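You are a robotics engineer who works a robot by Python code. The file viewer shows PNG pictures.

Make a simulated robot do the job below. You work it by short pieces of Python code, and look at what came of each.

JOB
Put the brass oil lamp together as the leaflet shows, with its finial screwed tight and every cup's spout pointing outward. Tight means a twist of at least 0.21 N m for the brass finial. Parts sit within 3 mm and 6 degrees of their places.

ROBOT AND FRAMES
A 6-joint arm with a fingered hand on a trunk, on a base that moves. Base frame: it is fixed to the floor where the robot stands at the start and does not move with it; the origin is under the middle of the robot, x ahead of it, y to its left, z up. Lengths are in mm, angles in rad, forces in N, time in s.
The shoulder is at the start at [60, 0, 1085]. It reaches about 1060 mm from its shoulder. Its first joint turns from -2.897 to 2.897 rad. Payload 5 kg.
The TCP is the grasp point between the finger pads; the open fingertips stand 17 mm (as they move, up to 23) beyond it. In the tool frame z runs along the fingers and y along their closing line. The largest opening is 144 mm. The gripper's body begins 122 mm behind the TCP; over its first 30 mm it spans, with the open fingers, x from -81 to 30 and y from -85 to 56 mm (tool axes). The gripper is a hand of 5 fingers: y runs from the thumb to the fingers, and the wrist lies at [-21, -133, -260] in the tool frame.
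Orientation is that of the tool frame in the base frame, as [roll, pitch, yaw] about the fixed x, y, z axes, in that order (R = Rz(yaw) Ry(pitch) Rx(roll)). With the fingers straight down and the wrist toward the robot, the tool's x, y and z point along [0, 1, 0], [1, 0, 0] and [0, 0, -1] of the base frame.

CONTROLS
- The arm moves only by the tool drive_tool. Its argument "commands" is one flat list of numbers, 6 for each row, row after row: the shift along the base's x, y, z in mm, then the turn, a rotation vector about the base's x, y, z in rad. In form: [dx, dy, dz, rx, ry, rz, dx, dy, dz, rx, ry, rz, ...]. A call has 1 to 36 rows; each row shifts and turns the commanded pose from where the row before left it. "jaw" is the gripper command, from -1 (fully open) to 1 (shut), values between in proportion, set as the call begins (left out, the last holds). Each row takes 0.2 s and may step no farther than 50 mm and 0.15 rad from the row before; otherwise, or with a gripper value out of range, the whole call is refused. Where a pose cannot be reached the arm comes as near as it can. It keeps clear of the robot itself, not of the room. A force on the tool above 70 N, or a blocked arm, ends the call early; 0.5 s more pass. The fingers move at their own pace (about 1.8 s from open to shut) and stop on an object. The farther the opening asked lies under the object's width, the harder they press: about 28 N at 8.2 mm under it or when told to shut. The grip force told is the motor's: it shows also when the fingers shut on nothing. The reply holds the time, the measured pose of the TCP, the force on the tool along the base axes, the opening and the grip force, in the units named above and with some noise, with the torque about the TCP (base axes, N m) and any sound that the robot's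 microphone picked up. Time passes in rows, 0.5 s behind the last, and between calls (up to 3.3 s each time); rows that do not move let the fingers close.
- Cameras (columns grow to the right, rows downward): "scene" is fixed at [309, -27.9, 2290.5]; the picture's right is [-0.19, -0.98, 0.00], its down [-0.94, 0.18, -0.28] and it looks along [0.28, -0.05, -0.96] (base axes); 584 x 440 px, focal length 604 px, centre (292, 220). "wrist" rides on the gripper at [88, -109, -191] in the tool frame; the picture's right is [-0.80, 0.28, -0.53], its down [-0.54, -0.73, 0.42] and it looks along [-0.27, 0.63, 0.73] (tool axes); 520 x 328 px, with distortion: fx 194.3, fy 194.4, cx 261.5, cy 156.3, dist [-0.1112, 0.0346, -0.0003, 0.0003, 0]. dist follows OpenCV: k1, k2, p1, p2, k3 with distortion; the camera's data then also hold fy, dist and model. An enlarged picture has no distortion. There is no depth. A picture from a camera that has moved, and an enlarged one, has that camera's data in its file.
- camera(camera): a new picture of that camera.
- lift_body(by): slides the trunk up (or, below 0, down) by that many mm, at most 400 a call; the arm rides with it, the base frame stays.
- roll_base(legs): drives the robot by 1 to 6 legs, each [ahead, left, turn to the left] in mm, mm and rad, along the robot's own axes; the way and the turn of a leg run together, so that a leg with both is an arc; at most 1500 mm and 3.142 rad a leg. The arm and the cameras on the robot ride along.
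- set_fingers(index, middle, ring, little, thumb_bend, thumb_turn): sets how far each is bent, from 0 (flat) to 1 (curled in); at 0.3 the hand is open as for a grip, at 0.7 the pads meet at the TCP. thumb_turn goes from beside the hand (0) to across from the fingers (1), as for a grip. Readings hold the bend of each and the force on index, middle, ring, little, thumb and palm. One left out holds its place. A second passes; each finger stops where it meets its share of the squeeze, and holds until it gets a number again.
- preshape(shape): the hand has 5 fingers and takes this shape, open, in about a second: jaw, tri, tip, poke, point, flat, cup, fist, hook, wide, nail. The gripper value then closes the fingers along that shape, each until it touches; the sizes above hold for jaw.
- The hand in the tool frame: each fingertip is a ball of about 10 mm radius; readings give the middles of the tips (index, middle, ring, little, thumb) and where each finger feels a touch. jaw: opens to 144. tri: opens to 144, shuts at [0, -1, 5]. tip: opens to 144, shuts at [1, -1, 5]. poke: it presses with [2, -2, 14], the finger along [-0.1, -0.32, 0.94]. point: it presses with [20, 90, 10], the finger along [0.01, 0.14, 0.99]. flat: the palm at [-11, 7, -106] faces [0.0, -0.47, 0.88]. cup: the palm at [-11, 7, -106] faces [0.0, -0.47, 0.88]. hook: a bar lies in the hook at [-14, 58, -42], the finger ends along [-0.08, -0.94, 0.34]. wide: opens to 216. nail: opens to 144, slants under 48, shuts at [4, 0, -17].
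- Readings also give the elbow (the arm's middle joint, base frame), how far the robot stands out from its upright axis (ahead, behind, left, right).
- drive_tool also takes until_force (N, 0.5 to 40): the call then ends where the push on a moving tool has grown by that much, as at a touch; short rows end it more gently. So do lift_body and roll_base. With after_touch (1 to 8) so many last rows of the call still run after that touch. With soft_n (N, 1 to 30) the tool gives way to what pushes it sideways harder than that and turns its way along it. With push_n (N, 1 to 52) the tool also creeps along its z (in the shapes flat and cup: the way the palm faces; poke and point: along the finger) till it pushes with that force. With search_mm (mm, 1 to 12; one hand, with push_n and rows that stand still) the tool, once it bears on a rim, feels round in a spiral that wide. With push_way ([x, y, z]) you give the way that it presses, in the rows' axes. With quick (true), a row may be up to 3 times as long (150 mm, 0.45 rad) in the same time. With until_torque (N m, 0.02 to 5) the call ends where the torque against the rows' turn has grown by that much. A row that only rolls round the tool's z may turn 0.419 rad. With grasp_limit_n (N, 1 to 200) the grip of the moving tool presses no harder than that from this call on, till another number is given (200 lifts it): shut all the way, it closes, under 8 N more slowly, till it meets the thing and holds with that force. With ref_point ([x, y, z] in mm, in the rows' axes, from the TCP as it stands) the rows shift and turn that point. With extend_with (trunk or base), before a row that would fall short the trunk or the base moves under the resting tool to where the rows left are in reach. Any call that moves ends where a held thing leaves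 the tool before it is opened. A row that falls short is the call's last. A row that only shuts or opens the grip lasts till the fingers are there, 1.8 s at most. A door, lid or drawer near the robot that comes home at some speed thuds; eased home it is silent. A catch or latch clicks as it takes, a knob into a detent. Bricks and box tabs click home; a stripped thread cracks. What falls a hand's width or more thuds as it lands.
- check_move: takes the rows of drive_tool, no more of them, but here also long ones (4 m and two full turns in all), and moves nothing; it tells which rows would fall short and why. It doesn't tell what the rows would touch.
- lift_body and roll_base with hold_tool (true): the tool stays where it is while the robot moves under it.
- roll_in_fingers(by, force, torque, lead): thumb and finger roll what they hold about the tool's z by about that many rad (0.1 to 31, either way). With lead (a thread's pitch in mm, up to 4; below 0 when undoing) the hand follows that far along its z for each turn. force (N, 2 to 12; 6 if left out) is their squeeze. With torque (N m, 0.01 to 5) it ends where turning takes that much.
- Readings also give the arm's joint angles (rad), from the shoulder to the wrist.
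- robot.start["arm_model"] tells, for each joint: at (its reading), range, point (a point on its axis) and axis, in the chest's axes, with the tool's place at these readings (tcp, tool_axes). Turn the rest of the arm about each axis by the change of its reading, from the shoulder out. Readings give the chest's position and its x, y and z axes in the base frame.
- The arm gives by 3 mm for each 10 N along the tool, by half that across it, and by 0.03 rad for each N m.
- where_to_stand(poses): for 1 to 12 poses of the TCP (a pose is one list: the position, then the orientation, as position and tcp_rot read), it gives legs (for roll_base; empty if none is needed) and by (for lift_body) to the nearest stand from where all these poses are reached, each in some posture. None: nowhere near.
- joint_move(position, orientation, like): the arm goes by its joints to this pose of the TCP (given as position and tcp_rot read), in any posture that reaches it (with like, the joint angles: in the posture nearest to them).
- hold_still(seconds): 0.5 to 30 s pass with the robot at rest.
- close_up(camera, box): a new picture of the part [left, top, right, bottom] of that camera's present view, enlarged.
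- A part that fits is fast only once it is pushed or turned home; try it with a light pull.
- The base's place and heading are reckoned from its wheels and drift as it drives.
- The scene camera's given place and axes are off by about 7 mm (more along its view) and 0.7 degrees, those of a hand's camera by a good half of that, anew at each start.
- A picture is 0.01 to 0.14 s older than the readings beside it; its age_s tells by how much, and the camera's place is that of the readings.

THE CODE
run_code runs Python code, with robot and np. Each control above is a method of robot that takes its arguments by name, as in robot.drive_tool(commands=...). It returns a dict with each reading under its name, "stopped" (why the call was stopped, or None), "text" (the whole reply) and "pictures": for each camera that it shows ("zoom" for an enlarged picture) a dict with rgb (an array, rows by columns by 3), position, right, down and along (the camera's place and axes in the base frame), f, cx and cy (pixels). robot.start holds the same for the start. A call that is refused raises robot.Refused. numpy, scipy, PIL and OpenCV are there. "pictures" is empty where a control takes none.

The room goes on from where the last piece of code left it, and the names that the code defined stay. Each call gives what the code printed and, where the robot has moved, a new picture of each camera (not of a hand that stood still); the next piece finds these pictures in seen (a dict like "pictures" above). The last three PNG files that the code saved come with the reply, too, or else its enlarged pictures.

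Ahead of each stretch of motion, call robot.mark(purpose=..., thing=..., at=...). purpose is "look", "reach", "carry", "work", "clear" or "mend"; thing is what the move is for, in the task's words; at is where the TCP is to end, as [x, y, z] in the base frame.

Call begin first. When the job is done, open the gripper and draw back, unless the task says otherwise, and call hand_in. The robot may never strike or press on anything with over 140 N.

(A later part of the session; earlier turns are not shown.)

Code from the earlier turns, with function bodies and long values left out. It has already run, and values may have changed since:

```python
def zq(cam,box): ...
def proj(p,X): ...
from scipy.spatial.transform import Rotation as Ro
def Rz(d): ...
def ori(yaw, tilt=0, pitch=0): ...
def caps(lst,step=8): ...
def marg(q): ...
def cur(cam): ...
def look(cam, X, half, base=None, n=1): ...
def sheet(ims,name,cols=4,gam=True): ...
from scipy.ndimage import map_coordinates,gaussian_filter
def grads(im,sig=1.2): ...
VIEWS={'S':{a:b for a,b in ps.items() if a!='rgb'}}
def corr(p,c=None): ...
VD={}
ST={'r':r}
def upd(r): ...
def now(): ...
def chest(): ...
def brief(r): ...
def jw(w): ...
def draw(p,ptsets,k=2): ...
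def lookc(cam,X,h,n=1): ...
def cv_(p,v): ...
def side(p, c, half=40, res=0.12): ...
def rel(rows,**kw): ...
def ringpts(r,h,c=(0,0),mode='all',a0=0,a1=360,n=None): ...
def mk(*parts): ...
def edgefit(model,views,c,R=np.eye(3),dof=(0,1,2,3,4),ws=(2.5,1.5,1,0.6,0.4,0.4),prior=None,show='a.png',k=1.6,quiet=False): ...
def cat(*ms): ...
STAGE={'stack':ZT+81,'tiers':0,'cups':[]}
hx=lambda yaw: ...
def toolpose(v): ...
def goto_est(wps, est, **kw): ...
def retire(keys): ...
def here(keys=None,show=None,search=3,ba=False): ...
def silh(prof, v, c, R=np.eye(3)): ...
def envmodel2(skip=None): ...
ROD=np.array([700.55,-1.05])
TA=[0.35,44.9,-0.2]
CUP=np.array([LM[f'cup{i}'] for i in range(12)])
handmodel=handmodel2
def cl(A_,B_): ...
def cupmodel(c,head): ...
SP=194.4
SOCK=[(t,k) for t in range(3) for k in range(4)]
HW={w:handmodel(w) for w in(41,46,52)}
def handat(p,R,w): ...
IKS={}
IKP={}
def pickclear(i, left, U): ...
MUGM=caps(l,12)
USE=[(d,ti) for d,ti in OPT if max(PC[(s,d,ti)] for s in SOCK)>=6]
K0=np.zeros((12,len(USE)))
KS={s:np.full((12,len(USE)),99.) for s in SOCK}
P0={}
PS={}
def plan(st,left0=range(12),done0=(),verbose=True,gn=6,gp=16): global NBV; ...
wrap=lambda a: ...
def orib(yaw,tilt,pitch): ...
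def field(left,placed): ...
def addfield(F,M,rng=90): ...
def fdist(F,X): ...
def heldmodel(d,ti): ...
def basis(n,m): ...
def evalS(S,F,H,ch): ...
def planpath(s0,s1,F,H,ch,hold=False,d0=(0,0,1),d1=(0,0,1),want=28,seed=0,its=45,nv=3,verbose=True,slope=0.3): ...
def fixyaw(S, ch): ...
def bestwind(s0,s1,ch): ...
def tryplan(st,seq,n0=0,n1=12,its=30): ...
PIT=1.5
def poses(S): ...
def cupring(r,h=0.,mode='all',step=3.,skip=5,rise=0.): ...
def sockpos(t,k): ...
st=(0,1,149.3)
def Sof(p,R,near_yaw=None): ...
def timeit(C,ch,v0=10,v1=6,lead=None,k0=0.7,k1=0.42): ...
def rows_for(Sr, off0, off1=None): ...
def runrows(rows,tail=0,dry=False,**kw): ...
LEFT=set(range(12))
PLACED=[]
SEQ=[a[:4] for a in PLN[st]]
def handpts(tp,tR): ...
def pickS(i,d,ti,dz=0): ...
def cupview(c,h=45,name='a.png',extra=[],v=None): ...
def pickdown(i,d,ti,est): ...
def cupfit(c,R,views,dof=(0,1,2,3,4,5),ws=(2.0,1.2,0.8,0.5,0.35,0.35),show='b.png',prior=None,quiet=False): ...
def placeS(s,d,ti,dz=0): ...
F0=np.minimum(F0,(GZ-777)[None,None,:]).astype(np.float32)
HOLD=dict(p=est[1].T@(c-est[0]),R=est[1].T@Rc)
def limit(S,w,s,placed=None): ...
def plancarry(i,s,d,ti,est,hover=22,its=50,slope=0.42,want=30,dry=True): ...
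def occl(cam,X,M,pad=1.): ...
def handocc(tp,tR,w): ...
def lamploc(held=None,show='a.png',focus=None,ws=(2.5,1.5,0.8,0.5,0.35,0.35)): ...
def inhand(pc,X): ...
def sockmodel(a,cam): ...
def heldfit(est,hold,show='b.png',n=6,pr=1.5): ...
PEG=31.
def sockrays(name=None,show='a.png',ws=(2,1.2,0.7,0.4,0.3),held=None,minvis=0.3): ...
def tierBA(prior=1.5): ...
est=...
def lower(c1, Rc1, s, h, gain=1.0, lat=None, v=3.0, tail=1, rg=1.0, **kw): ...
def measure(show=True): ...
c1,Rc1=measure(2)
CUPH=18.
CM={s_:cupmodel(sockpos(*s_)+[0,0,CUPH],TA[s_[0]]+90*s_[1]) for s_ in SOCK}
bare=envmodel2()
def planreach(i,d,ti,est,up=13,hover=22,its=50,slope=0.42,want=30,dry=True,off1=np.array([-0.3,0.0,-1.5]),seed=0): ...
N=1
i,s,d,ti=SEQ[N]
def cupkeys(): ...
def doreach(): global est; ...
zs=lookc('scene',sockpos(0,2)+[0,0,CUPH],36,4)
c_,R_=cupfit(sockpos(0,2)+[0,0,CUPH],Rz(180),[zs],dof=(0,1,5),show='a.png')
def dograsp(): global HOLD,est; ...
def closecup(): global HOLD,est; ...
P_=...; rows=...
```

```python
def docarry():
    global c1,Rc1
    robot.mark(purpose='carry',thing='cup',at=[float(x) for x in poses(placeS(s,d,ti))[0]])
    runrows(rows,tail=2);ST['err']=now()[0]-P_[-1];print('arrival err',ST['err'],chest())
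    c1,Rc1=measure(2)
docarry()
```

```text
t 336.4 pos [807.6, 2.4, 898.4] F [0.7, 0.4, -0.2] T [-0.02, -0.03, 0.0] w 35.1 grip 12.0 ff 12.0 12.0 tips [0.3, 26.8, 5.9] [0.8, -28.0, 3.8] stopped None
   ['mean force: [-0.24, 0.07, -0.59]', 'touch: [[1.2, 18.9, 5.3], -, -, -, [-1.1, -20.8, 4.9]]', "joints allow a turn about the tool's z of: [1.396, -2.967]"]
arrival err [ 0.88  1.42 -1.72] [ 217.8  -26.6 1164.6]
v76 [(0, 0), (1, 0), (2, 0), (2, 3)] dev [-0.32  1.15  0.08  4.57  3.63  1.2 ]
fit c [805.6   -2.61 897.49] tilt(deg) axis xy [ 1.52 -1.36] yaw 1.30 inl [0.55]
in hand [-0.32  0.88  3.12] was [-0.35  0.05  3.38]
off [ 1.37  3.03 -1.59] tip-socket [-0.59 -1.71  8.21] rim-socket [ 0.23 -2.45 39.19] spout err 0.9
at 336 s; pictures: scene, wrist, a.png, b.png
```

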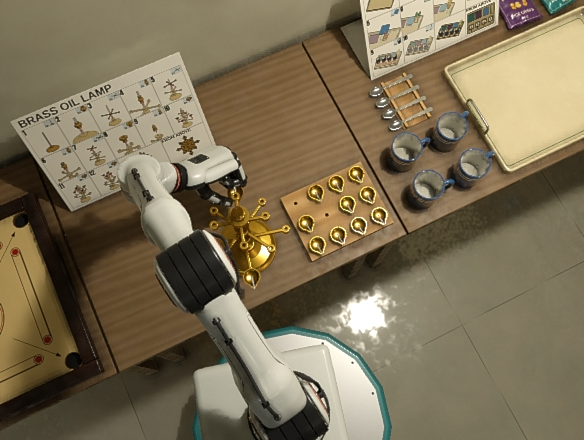

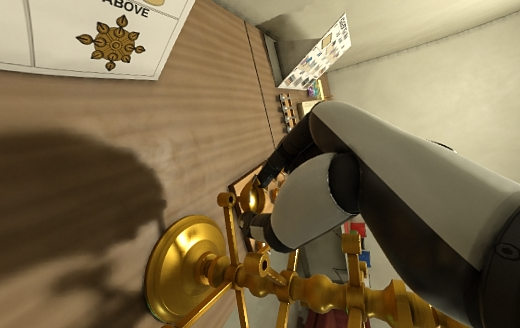

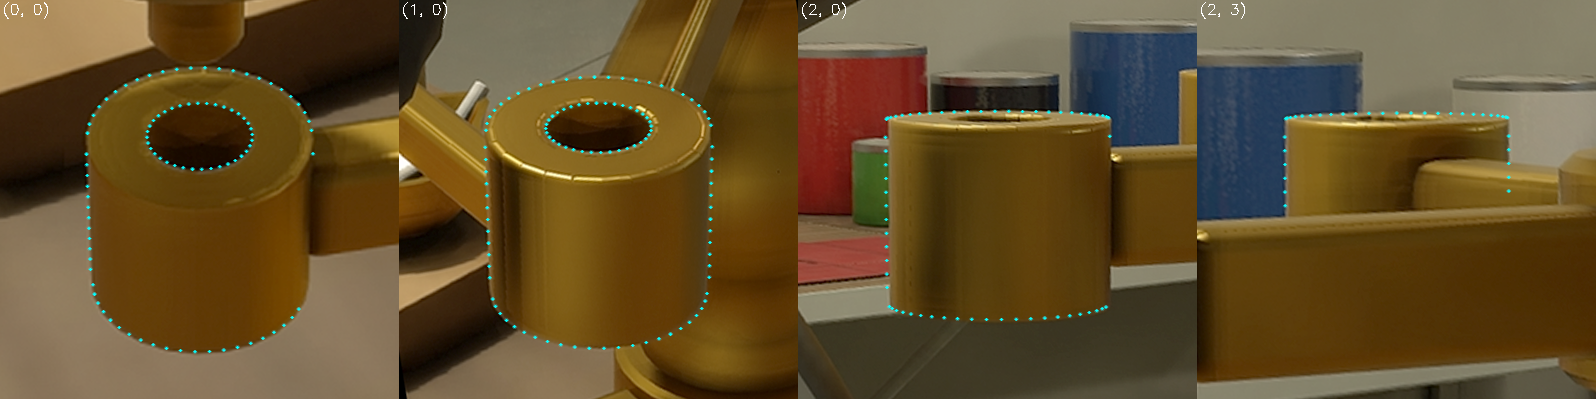

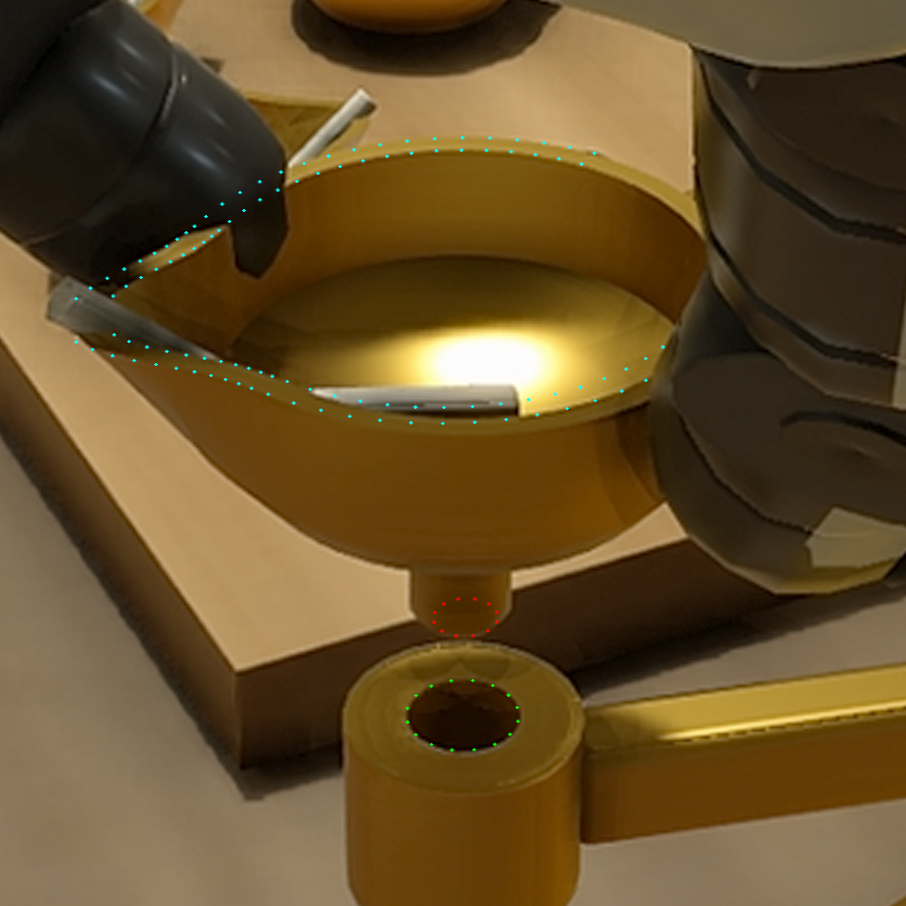

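```python
def escore(m,z,c,R,G=None):
    gx,gy=G or grads(z['rgb'],1.0);X=c+m[0]@R.T;uv=proj(z,X);t=proj(z,X+0.05*m[1]@R.T)-uv;t/=np.linalg.norm(t,axis=1)[:,None];n=np.c_[-t[:,1],t[:,0]]
    a=np.stack([map_coordinates(gx[...,j],[uv[:,1]-.5,uv[:,0]-.5],order=1) for j in range(3)],-1);b=np.stack([map_coordinates(gy[...,j],[uv[:,1]-.5,uv[:,0]-.5],order=1) for j in range(3)],-1)
    gn=np.linalg.norm(a*n[:,:1]+b*n[:,1:],axis=-1);gt=np.linalg.norm(a*t[:,:1]+b*t[:,1:],axis=-1);return np.sqrt(np.clip(gn-gt,0,0.6)).mean()
FLOOR=None
def cupedges(z,c,Rc,est,peg=True):
    cam=z['position'];el=np.degrees(np.arcsin((cam[2]-c[2]+29)/np.linalg.norm(cam-c)));parts=[cupring(20.45),cupring(18.45)]
    hv=11+17*np.tan(np.radians(el))+1.5;cl_=Rc.T@(cam-c);az=np.degrees(np.arctan2(cl_[1],cl_[0]))
    if peg and hv<28:
        parts.append(silh([(3.78,-h) for h in np.linspace(max(hv,20),28.8,14)],z,c,Rc));parts.append(ringpts(2.5,-PEG,a0=az-60,a1=az+60,n=14))
    if FLOOR is not None and el>20:
        f=ringpts(FLOOR[0],-FLOOR[1],a0=az+180-55,a1=az+180+55,n=40);k_=np.abs(np.arctan2(f[0][:,1],f[0][:,0]))>0.65;parts.append(tuple(x[k_] for x in f))
    m=mk(*parts);H=handmodel(ST['r']['width']);k_=(H[0][:,1]<-15)&(H[0][:,2]>-50)&(H[1]>5)
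    vis=~occl(cam,c+m[0]@Rc.T,(est[0]+H[0][k_]@est[1].T,H[1][k_]),-1.5);return tuple(x[vis] for x in m)
def heldfit(est,hold,show='b.png',n=6,pr=1.0,peg=True):
    c=est[0]+est[1]@hold['p'];Rc=est[1]@hold['R'];z=cv_(look('wrist',c-[0,0,12],36,corr(cur('wrist')),n),ST['view']);cam=z['position'];ST['z']=z
    m=cupedges(z,c,Rc,est,peg);G=grads(z['rgb'],1.0);dv=(c-cam)/np.linalg.norm(c-cam);lf=np.cross([0,0,1],dv);lf/=np.linalg.norm(lf);up=np.cross(dv,lf);ax=est[1][:,1]
    cand=[]
    for a in np.arange(-1.8,1.9,0.3):
        for b in np.arange(-1.6,1.7,0.4):
            for t_ in np.arange(-6,6.1,1.):
                c2=c+a*up+b*lf;R2=Ro.from_rotvec(ax*np.radians(t_)).as_matrix()@Rc;cand.append((escore(m,z,c2,R2,G),c2,R2))
    cand.sort(key=lambda a:-a[0]);out=[];used=[]
    for sc,c2,R2 in [(0,c,Rc)]+cand[:40]:
        if any(np.linalg.norm(c2-u)+20*np.linalg.norm(R2[:,2]-w)<0.7 for u,w in used):continue
        used.append((c2,R2[:,2]));c3,R3=edgefit(m,[z],c2,R2,dof=range(6),ws=(0.6,0.5,0.4,0.3,0.3,0.25),prior=[pr]*3+[.2]*3,show=None,quiet=True);out.append((escore(m,z,c3,R3,G),c3,R3))
        if len(used)>=6:break
    out.sort(key=lambda a:-a[0]);sc,c1,R1=out[0]
    print('cup',c1,'tilt',np.degrees(R1[:2,2]),'yaw %.1f'%np.degrees(np.arctan2(R1[1,0],R1[0,0])),'scores',[round(float(o[0]),3) for o in out],'in hand',est[1].T@(c1-est[0]),'was',hold['p'])
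    if show:
        sv=side(z,c1-[0,0,16],34,0.075);sheet([draw(sv,[c1+ringpts(2.5,-PEG,n=12)[0]@R1.T,(c1+m[0]@R1.T)[::2],sockpos(*s)+ringpts(4.4,0,n=16)[0]],1)],show)
    return c1,R1
HOLD['p']=np.array([-0.35,0.05,3.38]);HOLD['R']=ori(-45,-30,PIT).T@Rz(1.5)
c1,Rc1=measure(1)
z=ST['z'];G=grads(z['rgb'],1.0);cl_=Rc1.T@(z['position']-c1);az=np.degrees(np.arctan2(cl_[1],cl_[0]))
print(sorted([(round(escore(ringpts(r_,-h,a0=az+180-65,a1=az+180+45,n=60),z,c1,Rc1,G),3),round(r_,2),round(h,2)) for r_ in np.arange(16,19,0.1) for h in np.arange(7,12,0.1)],reverse=True)[:6])
```

```text
v77 [(0, 0), (1, 0), (2, 0), (2, 3)] dev [-0.32  1.13  0.08  4.48  3.62  1.18]
cup [805.05  -2.2  897.22] tilt [-0.27  0.43] yaw 1.8 scores [0.636, 0.636, 0.636, 0.635, 0.634, 0.577] in hand [-0.28  0.19  3.37] was [-0.35  0.05  3.38]
off [ 1.38  3.03 -1.59] tip-socket [-0.17 -2.26  7.92] rim-socket [-0.32 -2.03 38.92] spout err 1.4
[(np.float64(0.712), np.float64(17.1), np.float64(8.4)), (np.float64(0.711), np.float64(17.6), np.float64(8.8)), (np.float64(0.711), np.float64(17.5), np.float64(8.7)), (np.float64(0.711), np.float64(17.4), np.float64(8.6)), (np.float64(0.711), np.float64(17.3), np.float64(8.6)), (np.float64(0.711), np.float64(17.2), np.float64(8.5))]
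at 336 s; pictures: b.png
```

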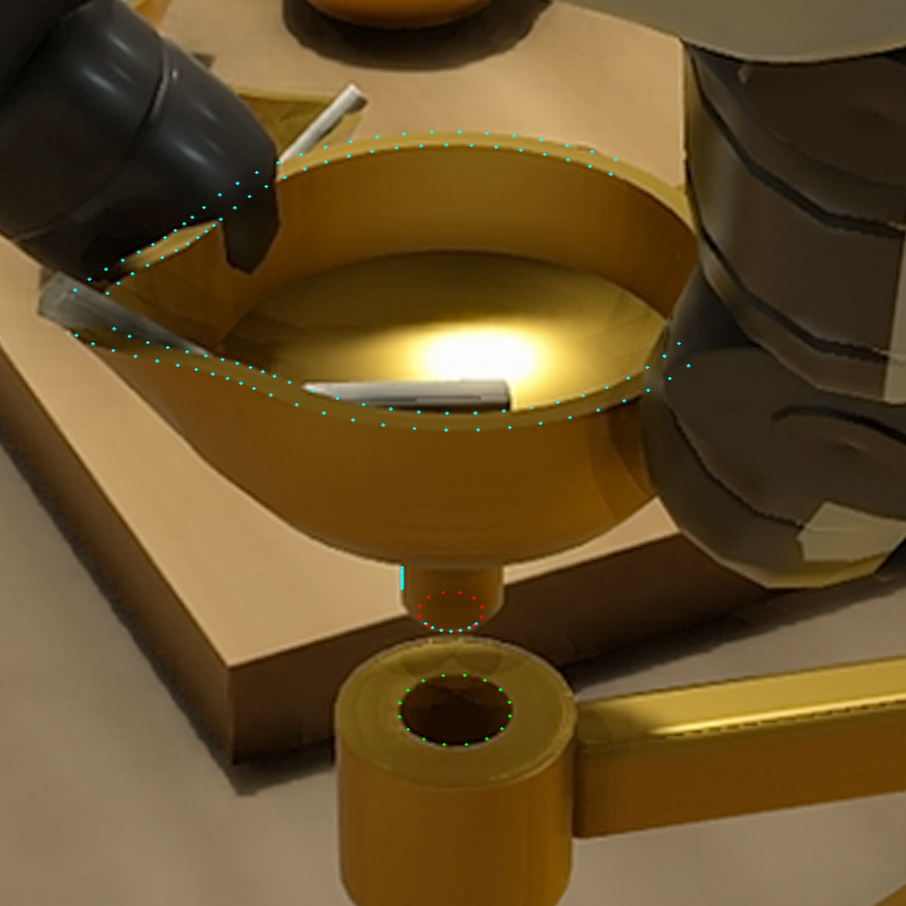

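```python
FLOOR=(17.4,8.6)
def tomouth():
    global c1,Rc1
    e=(sockpos(*s)-(c1-PEG*Rc1[:,2]))[:2];lower(c1,Rc1,s,2.2,lat=0.9*e+0.35*ST['err'][:2],rg=0.7,v=2.5,until_force=3);c1,Rc1=measure(1)
tomouth()
```

```text
t 337.4 pos [808.5, 4.9, 892.5] F [-0.7, -0.2, -1.2] T [0.02, -0.01, 0.01] w 35.8 grip 12.3 ff 11.4 11.4 tips [0.3, 26.8, 5.9] [0.8, -29.5, 4.8] stopped None
   ['touch: [[1.3, 20.3, 5.7], -, -, -, [0.1, -19.7, 4.9]]', "joints allow a turn about the tool's z of: [1.396, -3.142]"]
v78 [(0, 0), (1, 0), (2, 0), (2, 3)] dev [-0.36  1.31  1.05  1.89  4.47 -0.85]
cup [806.26   2.31 890.51] tilt [-0.84  0.37] yaw -0.7 scores [0.59, 0.589, 0.567, 0.565, 0.55, 0.538] in hand [0.29 0.03 3.47] was [-0.32  0.12  3.38]
off [ 1.26  1.47 -1.16] tip-socket [1.35 2.28 1.21] rim-socket [ 0.89  2.48 32.21] spout err -1.1
at 337 s; pictures: scene, wrist, b.png
```

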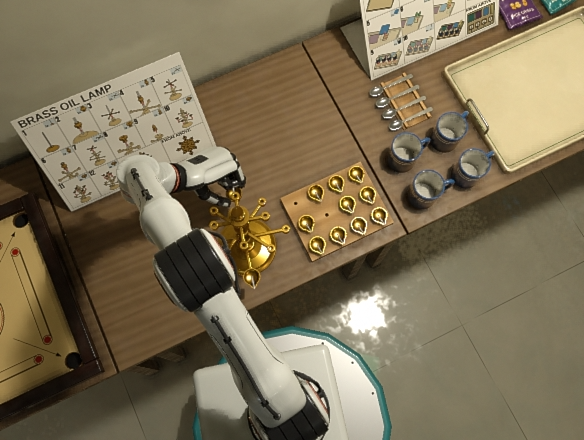

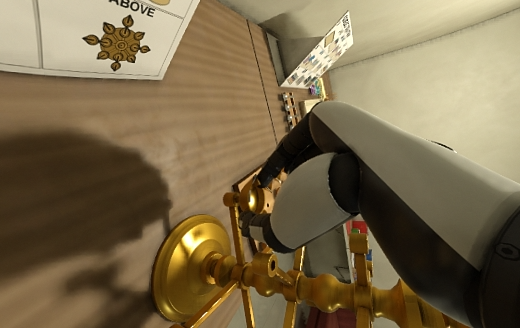

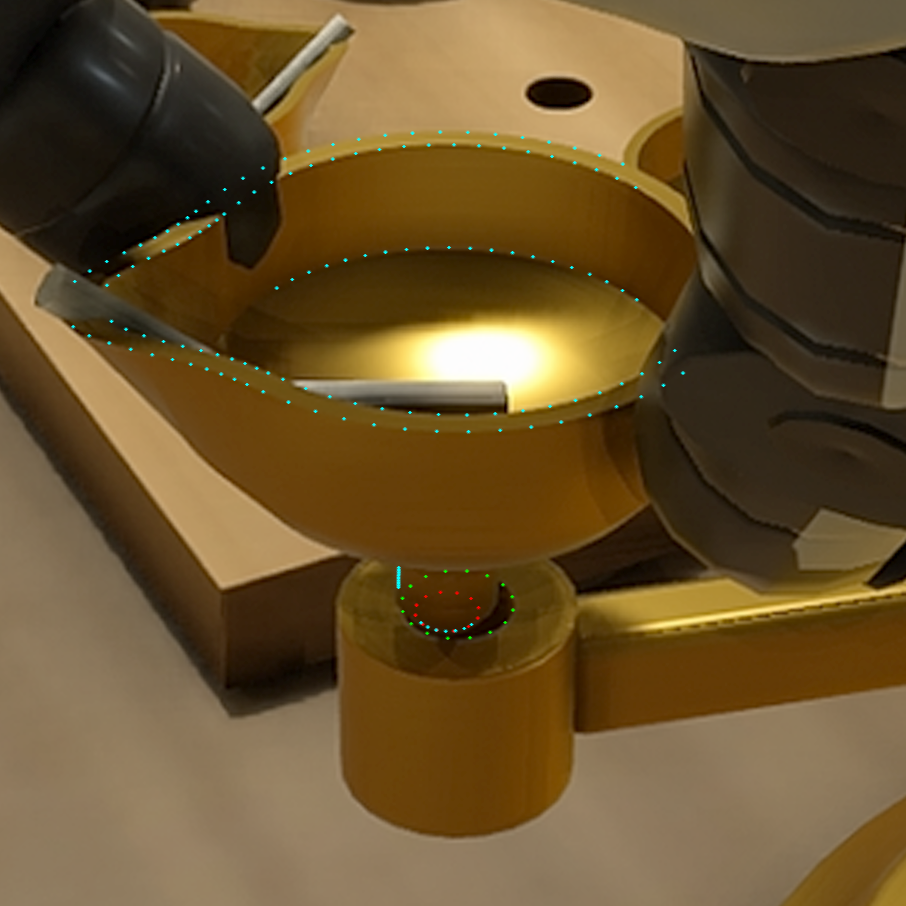

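```python
est=lamploc(HOLD,show='a.png');print(now()[0]-est[0])
sockrays(show='c.png')
zb=cv_(zq('wrist',[130,170,400,328]),ST['view'])
sets=[np.vstack([sockpos(*a)+ringpts(9.5,h,n=16)[0] for a in SOCK]) for h in(0,-16)]+[np.r_[ROD,0]+ringpts(r_,z_,n=90)[0] for r_,z_ in[(75,763.2)]]
sheet([draw(zb,sets,3)],'b.png')
```

```text
v79 [(0, 0), (1, 0), (2, 0), (2, 3)] dev [-0.35  1.32  1.07  1.89  4.48 -0.8 ]
[ 1.27  1.49 -1.16]
(0, 0) [0.03 0.13 0.04]
(1, 0) [0.16 0.11 0.1 ]
(2, 0) [-0.09  0.24  0.07]
(2, 3) [-0.02  0.01 -0.  ]
at 337 s; pictures: a.png, c.png, b.png
```

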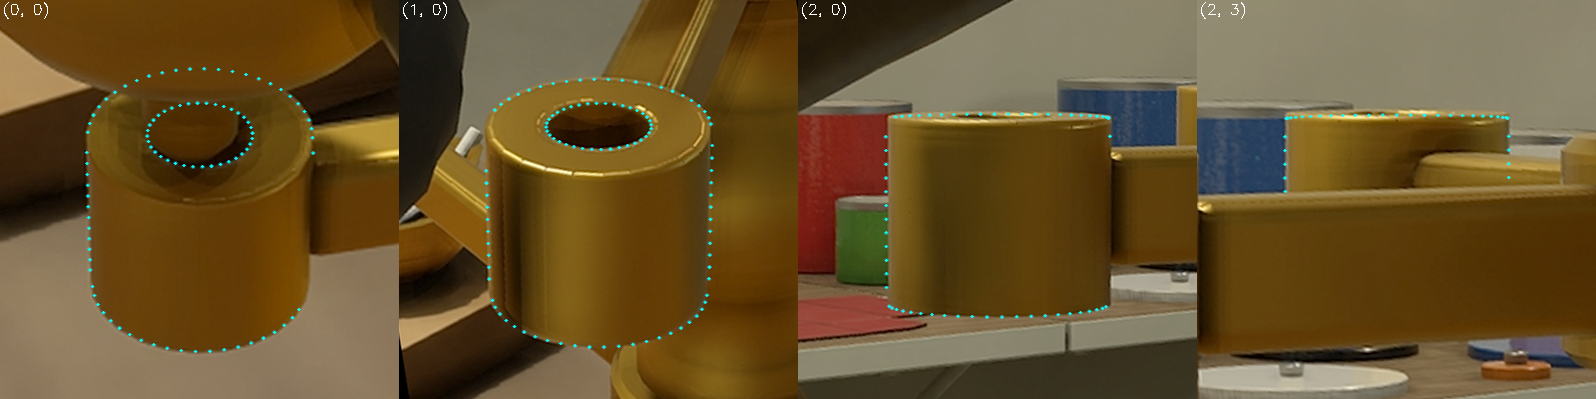

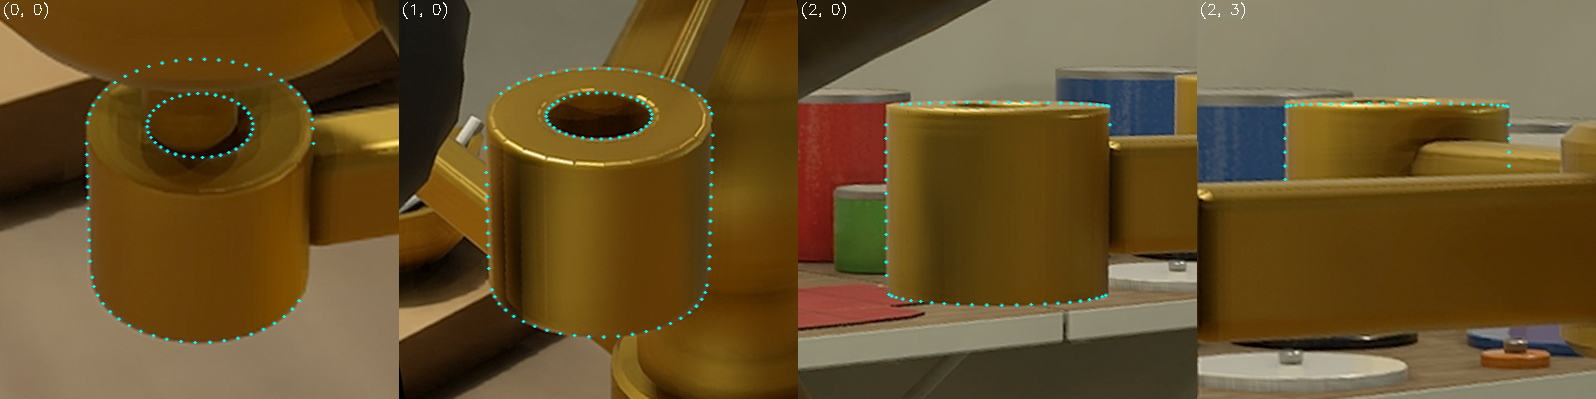

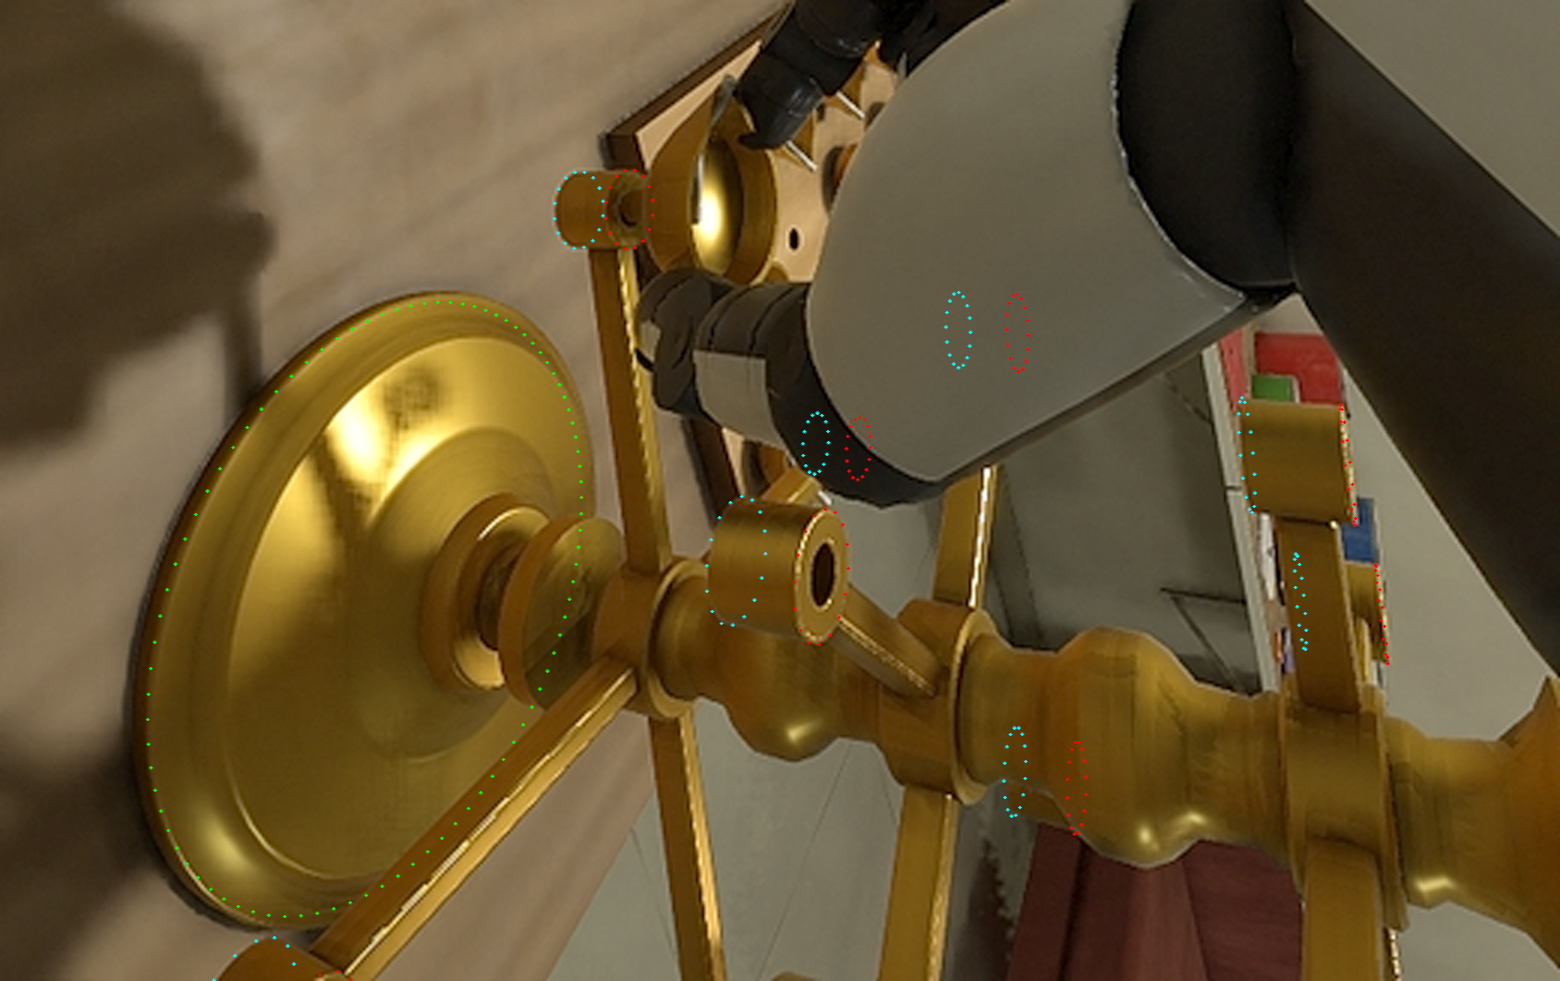

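```python
def insert(gain=0.8,rg=0.5):
    global c1,Rc1
    Rt=Rz(TA[s[0]]+90*s[1]);rv=Ro.from_matrix(Rt@Rc1.T).as_rotvec()*rg;tip_=c1-PEG*Rc1[:,2];e=sockpos(*s)-tip_;lat=gain*e[:2]
    lever=ST['est'][0]-tip_;dl=Ro.from_rotvec(rv).apply(lever)-lever;big=np.linalg.norm(lat)>0.8
    z1=min(0,e[2]+1.0) if big else max(e[2],-3);rest=e[2]-14.5-z1;m=2 if big else 1;n=int(np.ceil(-rest/3.2))
    rows=[np.r_[(np.r_[lat,z1]+dl)/m,rv/m]]*m+[np.r_[0,0,rest/n,0,0,0]]*n
    r=upd(robot.drive_tool(commands=[float(x) for x in np.ravel(rows)],until_force=2.5));brief(r)
    c1,Rc1=measure(1)
def measure(show=True):
    est=lamploc(HOLD,show='a.png' if show==2 else None);ST['est']=est;low=(est[0]+est[1]@HOLD['p'])[2]-PEG<sockpos(*s)[2]-0.5
    c1,Rc1=heldfit(est,HOLD,show='b.png' if show else None,peg=not low)
    HOLD['p']=0.5*HOLD['p']+0.5*est[1].T@(c1-est[0]);HOLD['R']=est[1].T@Rc1
    print('off',now()[0]-est[0],'tip-socket',c1-PEG*Rc1[:,2]-sockpos(*s),'rim-socket',c1-sockpos(*s),'spout err %.1f'%((np.degrees(np.arctan2(Rc1[1,0],Rc1[0,0]))-TA[s[0]]-90*s[1]+180)%360-180));return c1,Rc1
insert(0.75)
```

```text
t 339.3 pos [807.5, 1.8, 878.6] F [-1.2, 0.0, -0.5] T [-0.01, -0.01, 0.01] w 35.2 grip 12.1 ff 11.4 11.4 tips [0.5, 26.9, 4.3] [0.1, -28.1, 4.2] stopped None
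   ['touch: [[0.8, 20.3, 5.3], -, -, -, [-0.9, -20.5, 4.4]]', "joints allow a turn about the tool's z of: [1.396, -2.967]"]
v80 [(0, 0), (1, 0), (2, 0), (2, 3)] dev [ 0.47  0.91  0.51 -0.67  0.28 -0.69]
cup [804.98  -0.89 876.5 ] tilt [ 0.23 -0.1 ] yaw 1.8 scores [0.645, 0.643, 0.643, 0.643, 0.581, 0.581] in hand [-0.25 -0.16  3.3 ] was [-0.01  0.07  3.42]
off [ 1.1   1.45 -0.63] tip-socket [ -0.51  -0.67 -12.8 ] rim-socket [-0.38 -0.72 18.2 ] spout err 1.4
at 339 s; pictures: scene, wrist, b.png
```

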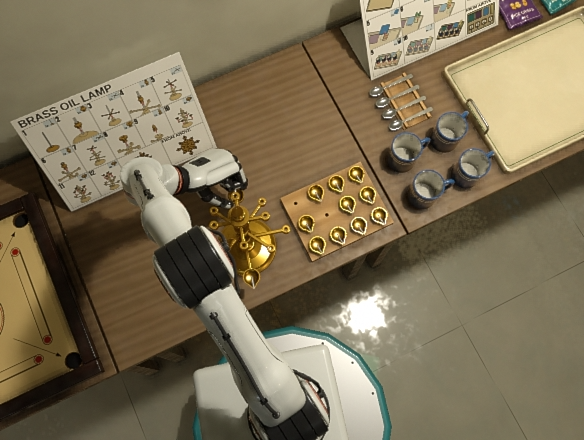

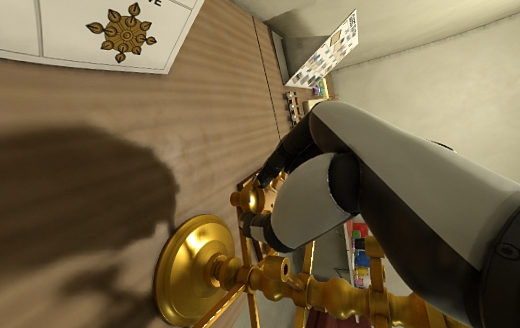

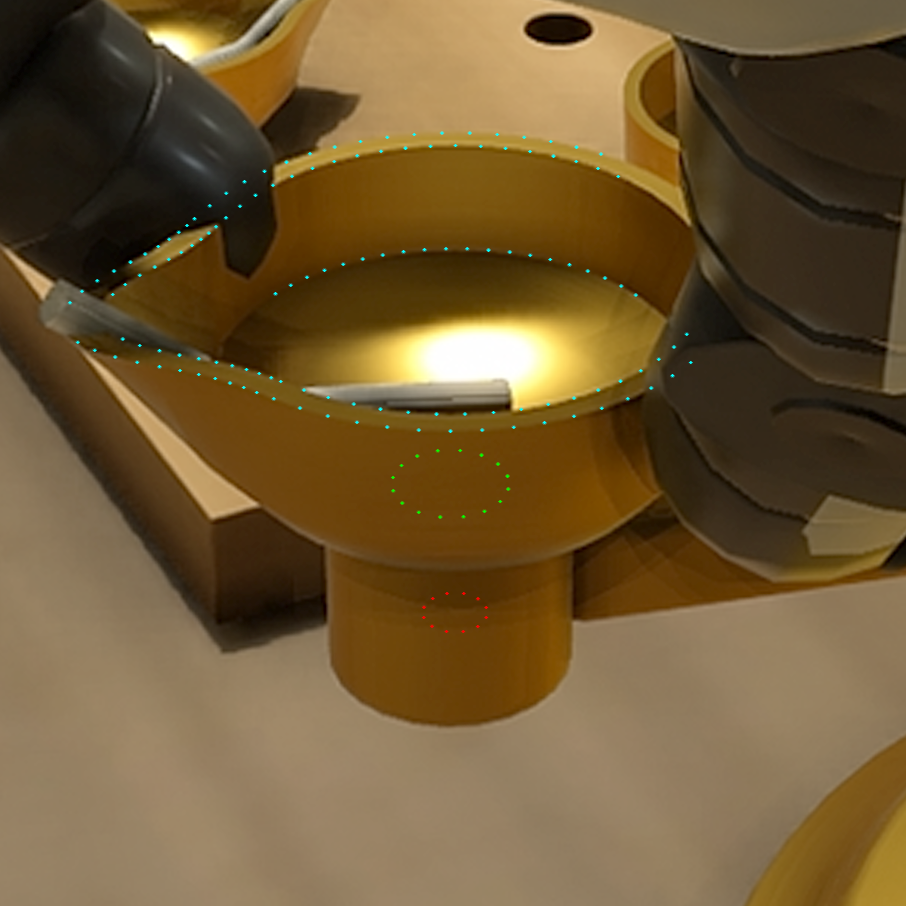

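```python
def release():
    global c1,Rc1
    robot.mark(purpose='clear',thing='cup',at=[float(x) for x in now()[0]+[0,0,20]])
    rel([[0]]*2,jaw=jw(46));PLACED.append(s);c1,Rc1=measure(1)
release()
N=2;i,s,d,ti=SEQ[N];print(SEQ[N])
rows,P_=planreach(i,d,ti,ST['est'])
```

```text
t 341.1 pos [809.1, 1.0, 877.5] F [-0.6, -0.1, 0.1] T [0.01, 0.02, 0.03] w 47.1 grip 0.1 ff 0.0 0.0 tips [-0.1, 32.5, 6.3] [0.6, -35.1, 3.7] stopped None
   ['mean force: [-0.21, -0.05, -0.51]', "joints allow a turn about the tool's z of: [1.396, -2.967]"]
v81 [(0, 0), (1, 0), (2, 0), (2, 3)] dev [-0.1   1.45  0.38 -1.5   0.46 -0.95]
cup [805.43  -0.93 876.34] tilt [-0.05 -0.  ] yaw 1.9 scores [0.723, 0.723, 0.723, 0.723, 0.663, 0.661] in hand [-0.4  -0.45  3.41] was [-0.13 -0.04  3.36]
off [ 1.92  0.77 -1.59] tip-socket [  0.1   -0.76 -12.96] rim-socket [ 0.07 -0.77 18.04] spout err 1.5
(1, (0, 1), 128, -50)
J 39.9 rows 36.8 viol 0.9 minmarg 0.34 zmax 934 c [7, 15, 34, 35, 35, 35, 35, 35, 35, 35, 35, 35, 35, 31, 18]
clear [2, 3, 7, 17, 35, 35, 35, 35, 35, 35, 35, 35, 35, 35, 35, 35, 35, 35, 35, 35, 35, 35, 35, 35, 35, 35, 35, 35, 35, 35, 35, 35, 35, 35, 35, 30, 26, 22, 19, 16, 13]
[[0.0, 0.0, 0.0, 0.0, 0.0], [0.0, 0.0, 6.0, 0.0, 0.0], [0.0, -0.0, 17.0, -0.0, -0.0], [10.0, -9.0, 34.0, -1.0, -0.0], [28.0, -34.0, 53.0, -7.0, -1.0], [36.0, -55.0, 59.0, -14.0, -1.0]] [[0.0, 5.0, 19.0, 5.0, 0.0], [0.0, 2.0, 14.0, 3.0, 0.0], [0.0, 1.0, 10.0, 1.0, 0.0], [0.0, 0.0, 5.0, 0.0, 0.0], [0.0, 0.0, 0.0, 0.0, 0.0]]
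40 rows every row is in reach
fingertips at the last pose, as now bent (base frame): [[811.0, -170.0, 832.0], [750.0, -191.0, 890.0], [756.0, -199.0, 913.0], [758.0, -201.0, 932.0], [787.0, -234.0, 832.0]]
at 341 s; pictures: scene, wrist, b.png
```

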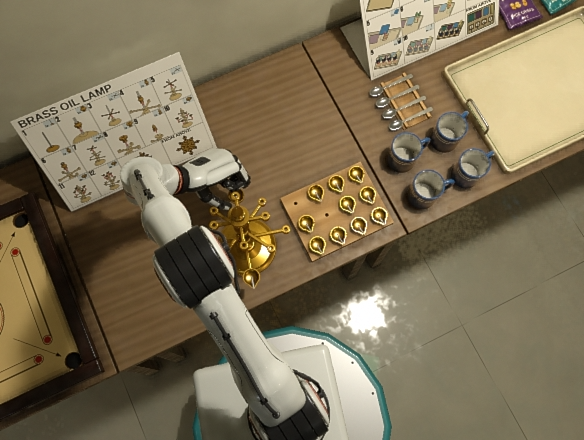

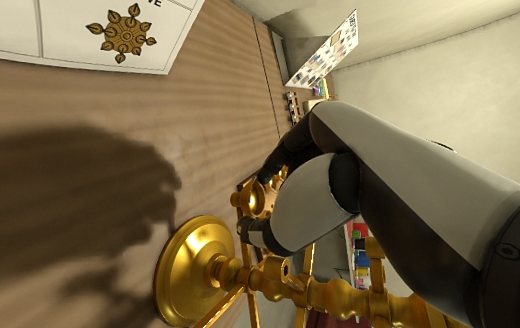

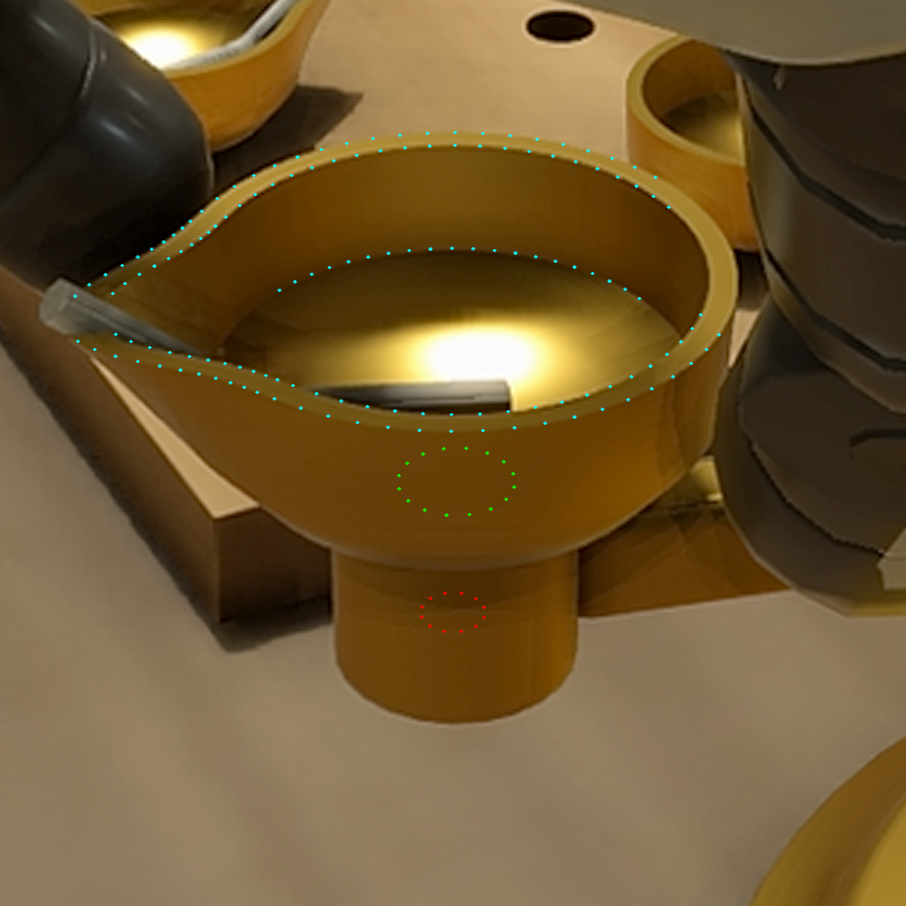

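```python
def options(i,s,left=None,placed=None,top=8):
    left=LEFT if left is None else left;placed=PLACED if placed is None else placed
    pk=pickclear(i,left,USE);kc=np.min([K0[i]]+[KS[a][i] for a in placed],0);pc=np.min([P0[s]]+[PS[s,a] for a in placed],0);L=[]
    for j,(d,ti) in enumerate(USE):
        mi,ms=marg(IKP[st][(i,d,ti)]),marg(IKS[st][(s,d,ti)]);sc=min(pk[j]/6,kc[j]/20,pc[j]/14,mi/0.3,ms/0.3)
        L.append((round(float(sc),2),d,ti,int(pk[j]),int(kc[j]),int(pc[j]),round(float(mi),2),round(float(ms),2)))
    return sorted(L,reverse=True)[:top]
for s_ in[(0,1),(0,3)]:
    for j in sorted(LEFT):
        o=[a for a in options(j,s_,top=4) if a[0]>0.6]
        if o:print(s_,j,o)
plan(st,LEFT,PLACED);
```

```text
(0, 1) 1 [(0.85, 135, -50, 8, 17, 13, 0.32, 0.97), (0.81, 128, -50, 4, 18, 17, 0.37, 0.89), (0.77, 128, -40, 5, 31, 10, 0.44, 0.75), (0.64, 135, -40, 8, 33, 9, 0.38, 0.82)]
(0, 1) 4 [(0.71, 80, -50, 12, 14, 32, 0.68, 0.3), (0.61, 70, -50, 13, 20, 28, 0.81, 0.18)]
(0, 1) 6 [(0.77, 128, -40, 5, 80, 10, 0.48, 0.75)]
(0, 3) 1 [(0.85, 135, -50, 8, 17, 13, 0.32, 0.67), (0.81, 128, -50, 4, 18, 17, 0.37, 0.75), (0.77, 128, -40, 5, 31, 10, 0.44, 0.74), (0.64, 135, -40, 8, 33, 9, 0.38, 0.67)]
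(0, 3) 4 [(1.05, 70, -50, 13, 20, 28, 0.81, 0.47), (1.01, 52, -40, 6, 21, 14, 0.93, 0.68), (1.0, 60, -50, 6, 25, 21, 0.94, 0.42), (0.99, 60, -40, 11, 19, 18, 0.87, 0.67)]
(0, 3) 6 [(0.77, 128, -40, 5, 80, 10, 0.48, 0.74)]
(0, 3) 7 [(0.75, 52, -30, 7, 14, 11, 0.37, 0.9), (0.7, 60, -30, 4, 13, 11, 0.5, 0.88)]
(0, 1, 149.3) cost 10.04
  cup 1 (0, 1) d 128 tilt -50 nb 5 kc 18 pc 18 m 0.37 0.89 [0.67 0.82 2.19 1.71 1.16 1.88] [-0.7   0.85  1.67 -1.36  1.73  1.01]
  cup 4 (0, 3) d 60 tilt -50 nb 6 kc 26 pc 21 m 0.94 0.42 [0.74 1.02 1.62 0.2  1.69 1.92] [ 0.27  1.07  1.22 -0.95  2.44  1.11]
  cup 6 (1, 3) d 120 tilt -30 nb 4 kc 92 pc 11 m 0.33 0.56 [0.83 0.8  1.91 0.93 1.06 2.68] [ 0.17  0.84  1.3  -0.73  2.3   1.68]
  cup 2 (1, 0) d 128 tilt -50 nb 5 kc 74 pc 12 m 0.52 0.31 [0.75 0.86 2.05 1.57 1.13 2.01] [-0.35  1.04  1.07 -1.54  2.56  0.52]
  cup 3 (1, 1) d -90 tilt 10 nb 30 kc 23 pc 18 m 0.36 0.42 [ 0.38  0.76  1.92 -1.9   0.51  2.53] [-0.5   0.39  2.01 -0.81  1.65  2.58]
  cup 7 (1, 2) d 90 tilt -40 nb 14 kc 25 pc 21 m 0.65 0.40 [0.91 1.07 1.39 0.36 1.59 2.36] [0.6  0.38 2.17 0.2  1.63 2.19]
  cup 10 (2, 2) d -52 tilt 10 nb 7 kc 33 pc 11 m 0.34 0.47 [ 0.28  0.67  2.12 -1.47  0.85  2.66] [-0.41  0.17  2.1  -0.96  1.75  2.35]
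  cup 9 (2, 0) d 60 tilt -20 nb 5 kc 73 pc 12 m 0.54 0.70 [ 0.68  0.91  1.6  -0.1   1.58  2.46] [-0.36  0.34  1.87 -1.19  1.51  1.22]
  cup 8 (2, 3) d 80 tilt -40 nb 30 kc 31 pc 23 m 0.59 0.41 [0.85 0.82 1.98 0.44 1.36 2.14] [ 0.27  0.64  1.51 -0.73  2.45  1.5 ]
  cup 11 (2, 1) d -80 tilt -10 nb 30 kc 22 pc 18 m 0.62 0.42 [ 0.4   0.73  1.95 -1.47  0.82  1.92] [-0.06  0.45  1.67 -0.38  2.02  2.58]
at 341 s; pictures: none, as the robot has not moved
```

```python
def picklimit(i,d,ti,w=46):
    p,R=poses(pickS(i,d,ti));H=handat(p,R,w);nb=min([cl(H,cupmodel(CUP[j],SP)) for j in LEFT if j!=i] or [99])
    return round(nb,1),round(cl(H,cat(bare,MUGM,*[CM[a] for a in PLACED])),1)
for d_,t_ in[(128,-50),(128,-46),(131,-46),(131,-43)]:print(d_,t_,picklimit(i,d_,t_),limit(placeS(s,d_,t_),47,s),limit(placeS(s,d_,t_,22),38,s)[0])
d,ti=131,-46
rows,P_=planreach(i,d,ti,ST['est'])
```

```text
128 -50 (5.0, 18.1) (np.float64(29.4), array([-13.,  32., -39.]), array([759.,  57., 923.])) 20.0
128 -46 (5.2, 23.1) (np.float64(27.5), array([-13.,  35., -45.]), array([759.,  57., 923.])) 19.1
131 -46 (6.8, 23.3) (np.float64(25.4), array([-13.,  35., -45.]), array([759.,  57., 923.])) 17.3
131 -43 (7.0, 27.9) (np.float64(24.1), array([-13.,  35., -45.]), array([759.,  57., 923.])) 15.5
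J 39.6 rows 36.8 viol 0.8 minmarg 0.33 zmax 933 c [7, 12, 26, 35, 35, 35, 35, 32, 30, 35, 35, 35, 35, 34, 18]
clear [2, 3, 7, 18, 35, 35, 35, 35, 35, 35, 35, 35, 35, 35, 33, 33, 31, 30, 30, 30, 31, 33, 35, 35, 35, 35, 35, 35, 35, 35, 35, 35, 35, 35, 35, 32, 27, 23, 19, 16, 13]
[[0.0, 0.0, 0.0, 0.0, 0.0], [0.0, 0.0, 6.0, 0.0, 0.0], [1.0, -0.0, 17.0, -0.0, -0.0], [10.0, -8.0, 35.0, -2.0, -0.0], [22.0, -24.0, 52.0, -8.0, 0.0], [25.0, -37.0, 58.0, -16.0, 0.0]] [[-0.0, 6.0, 21.0, 5.0, 0.0], [0.0, 3.0, 16.0, 3.0, 0.0], [0.0, 1.0, 10.0, 1.0, 0.0], [0.0, 0.0, 5.0, 0.0, 0.0], [0.0, 0.0, 0.0, 0.0, 0.0]]
40 rows every row is in reach
fingertips at the last pose, as now bent (base frame): [[812.0, -170.0, 834.0], [754.0, -189.0, 895.0], [760.0, -197.0, 917.0], [763.0, -200.0, 936.0], [785.0, -232.0, 833.0]]
at 341 s; pictures: scene, wrist
```

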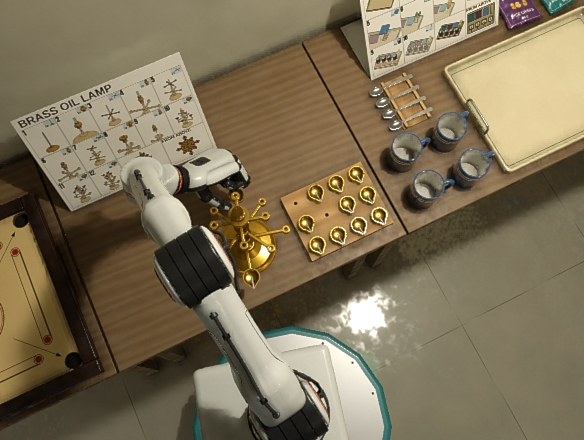

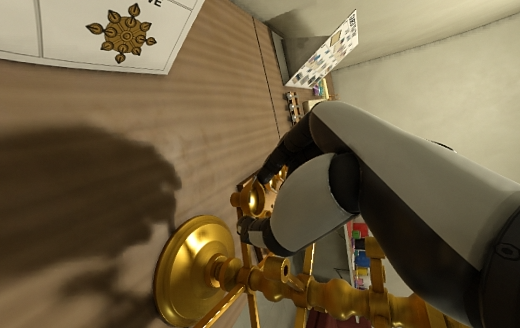

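```python
BASEM=caps([((*(ROD+r_*hx(a)[:2]),z_),(*(ROD+r_*hx(a)[:2]),z_+1),rr,rr) for r_,z_,rr in[(66,768,12),(42,775,14)] for a in range(0,360,15)],20)
addfield(F0,BASEM)
def doreach():
    global est
    robot.mark(purpose='reach',thing='cup',at=[float(x) for x in poses(pickS(i,d,ti))[0]])
    runrows(rows,tail=1,jaw=jw(46));print('arrival err',now()[0]-P_[-1]);ST['err']=now()[0]-P_[-1]
doreach()
est=here(cupkeys(),show='b.png');print('off',now()[0]-est[0],'S-pick',Sof(*est,SP-d)-pickS(i,d,ti))
```

```text
t 350.8 pos [794.7, -203.6, 817.0] F [0.7, -0.1, 0.8] T [0.01, 0.0, 0.01] w 47.1 grip 0.1 ff 0.0 0.0 tips [-0.1, 32.5, 6.3] [0.6, -35.1, 3.7] stopped None
   ["joints allow a turn about the tool's z of: [1.745, -1.396]"]
arrival err [-3.25  1.93  1.16]
cup1 [-2.1  0.7] q0.88; cup2 [-2.   0.7] q0.44; cup3 [-2.   0.7] q0.73; cup4 [-1.7  0.7] q0.85; cup6 [-1.8  0.8] q0.89; cup8 [-1.5  0.9] q0.92; cup9 [-1.6  0.9] q0.92; cup10 [-1.6  0.9] q0.70
v82 landmarks 8 dev [ 0.25  1.36  0.98  1.33  0.84 -0.21] cost 11.7
off [-1.04  1.48 -0.55] S-pick [-2.51  0.45 22.22 -0.04 -0.06]
at 351 s; pictures: scene, wrist, b.png
```

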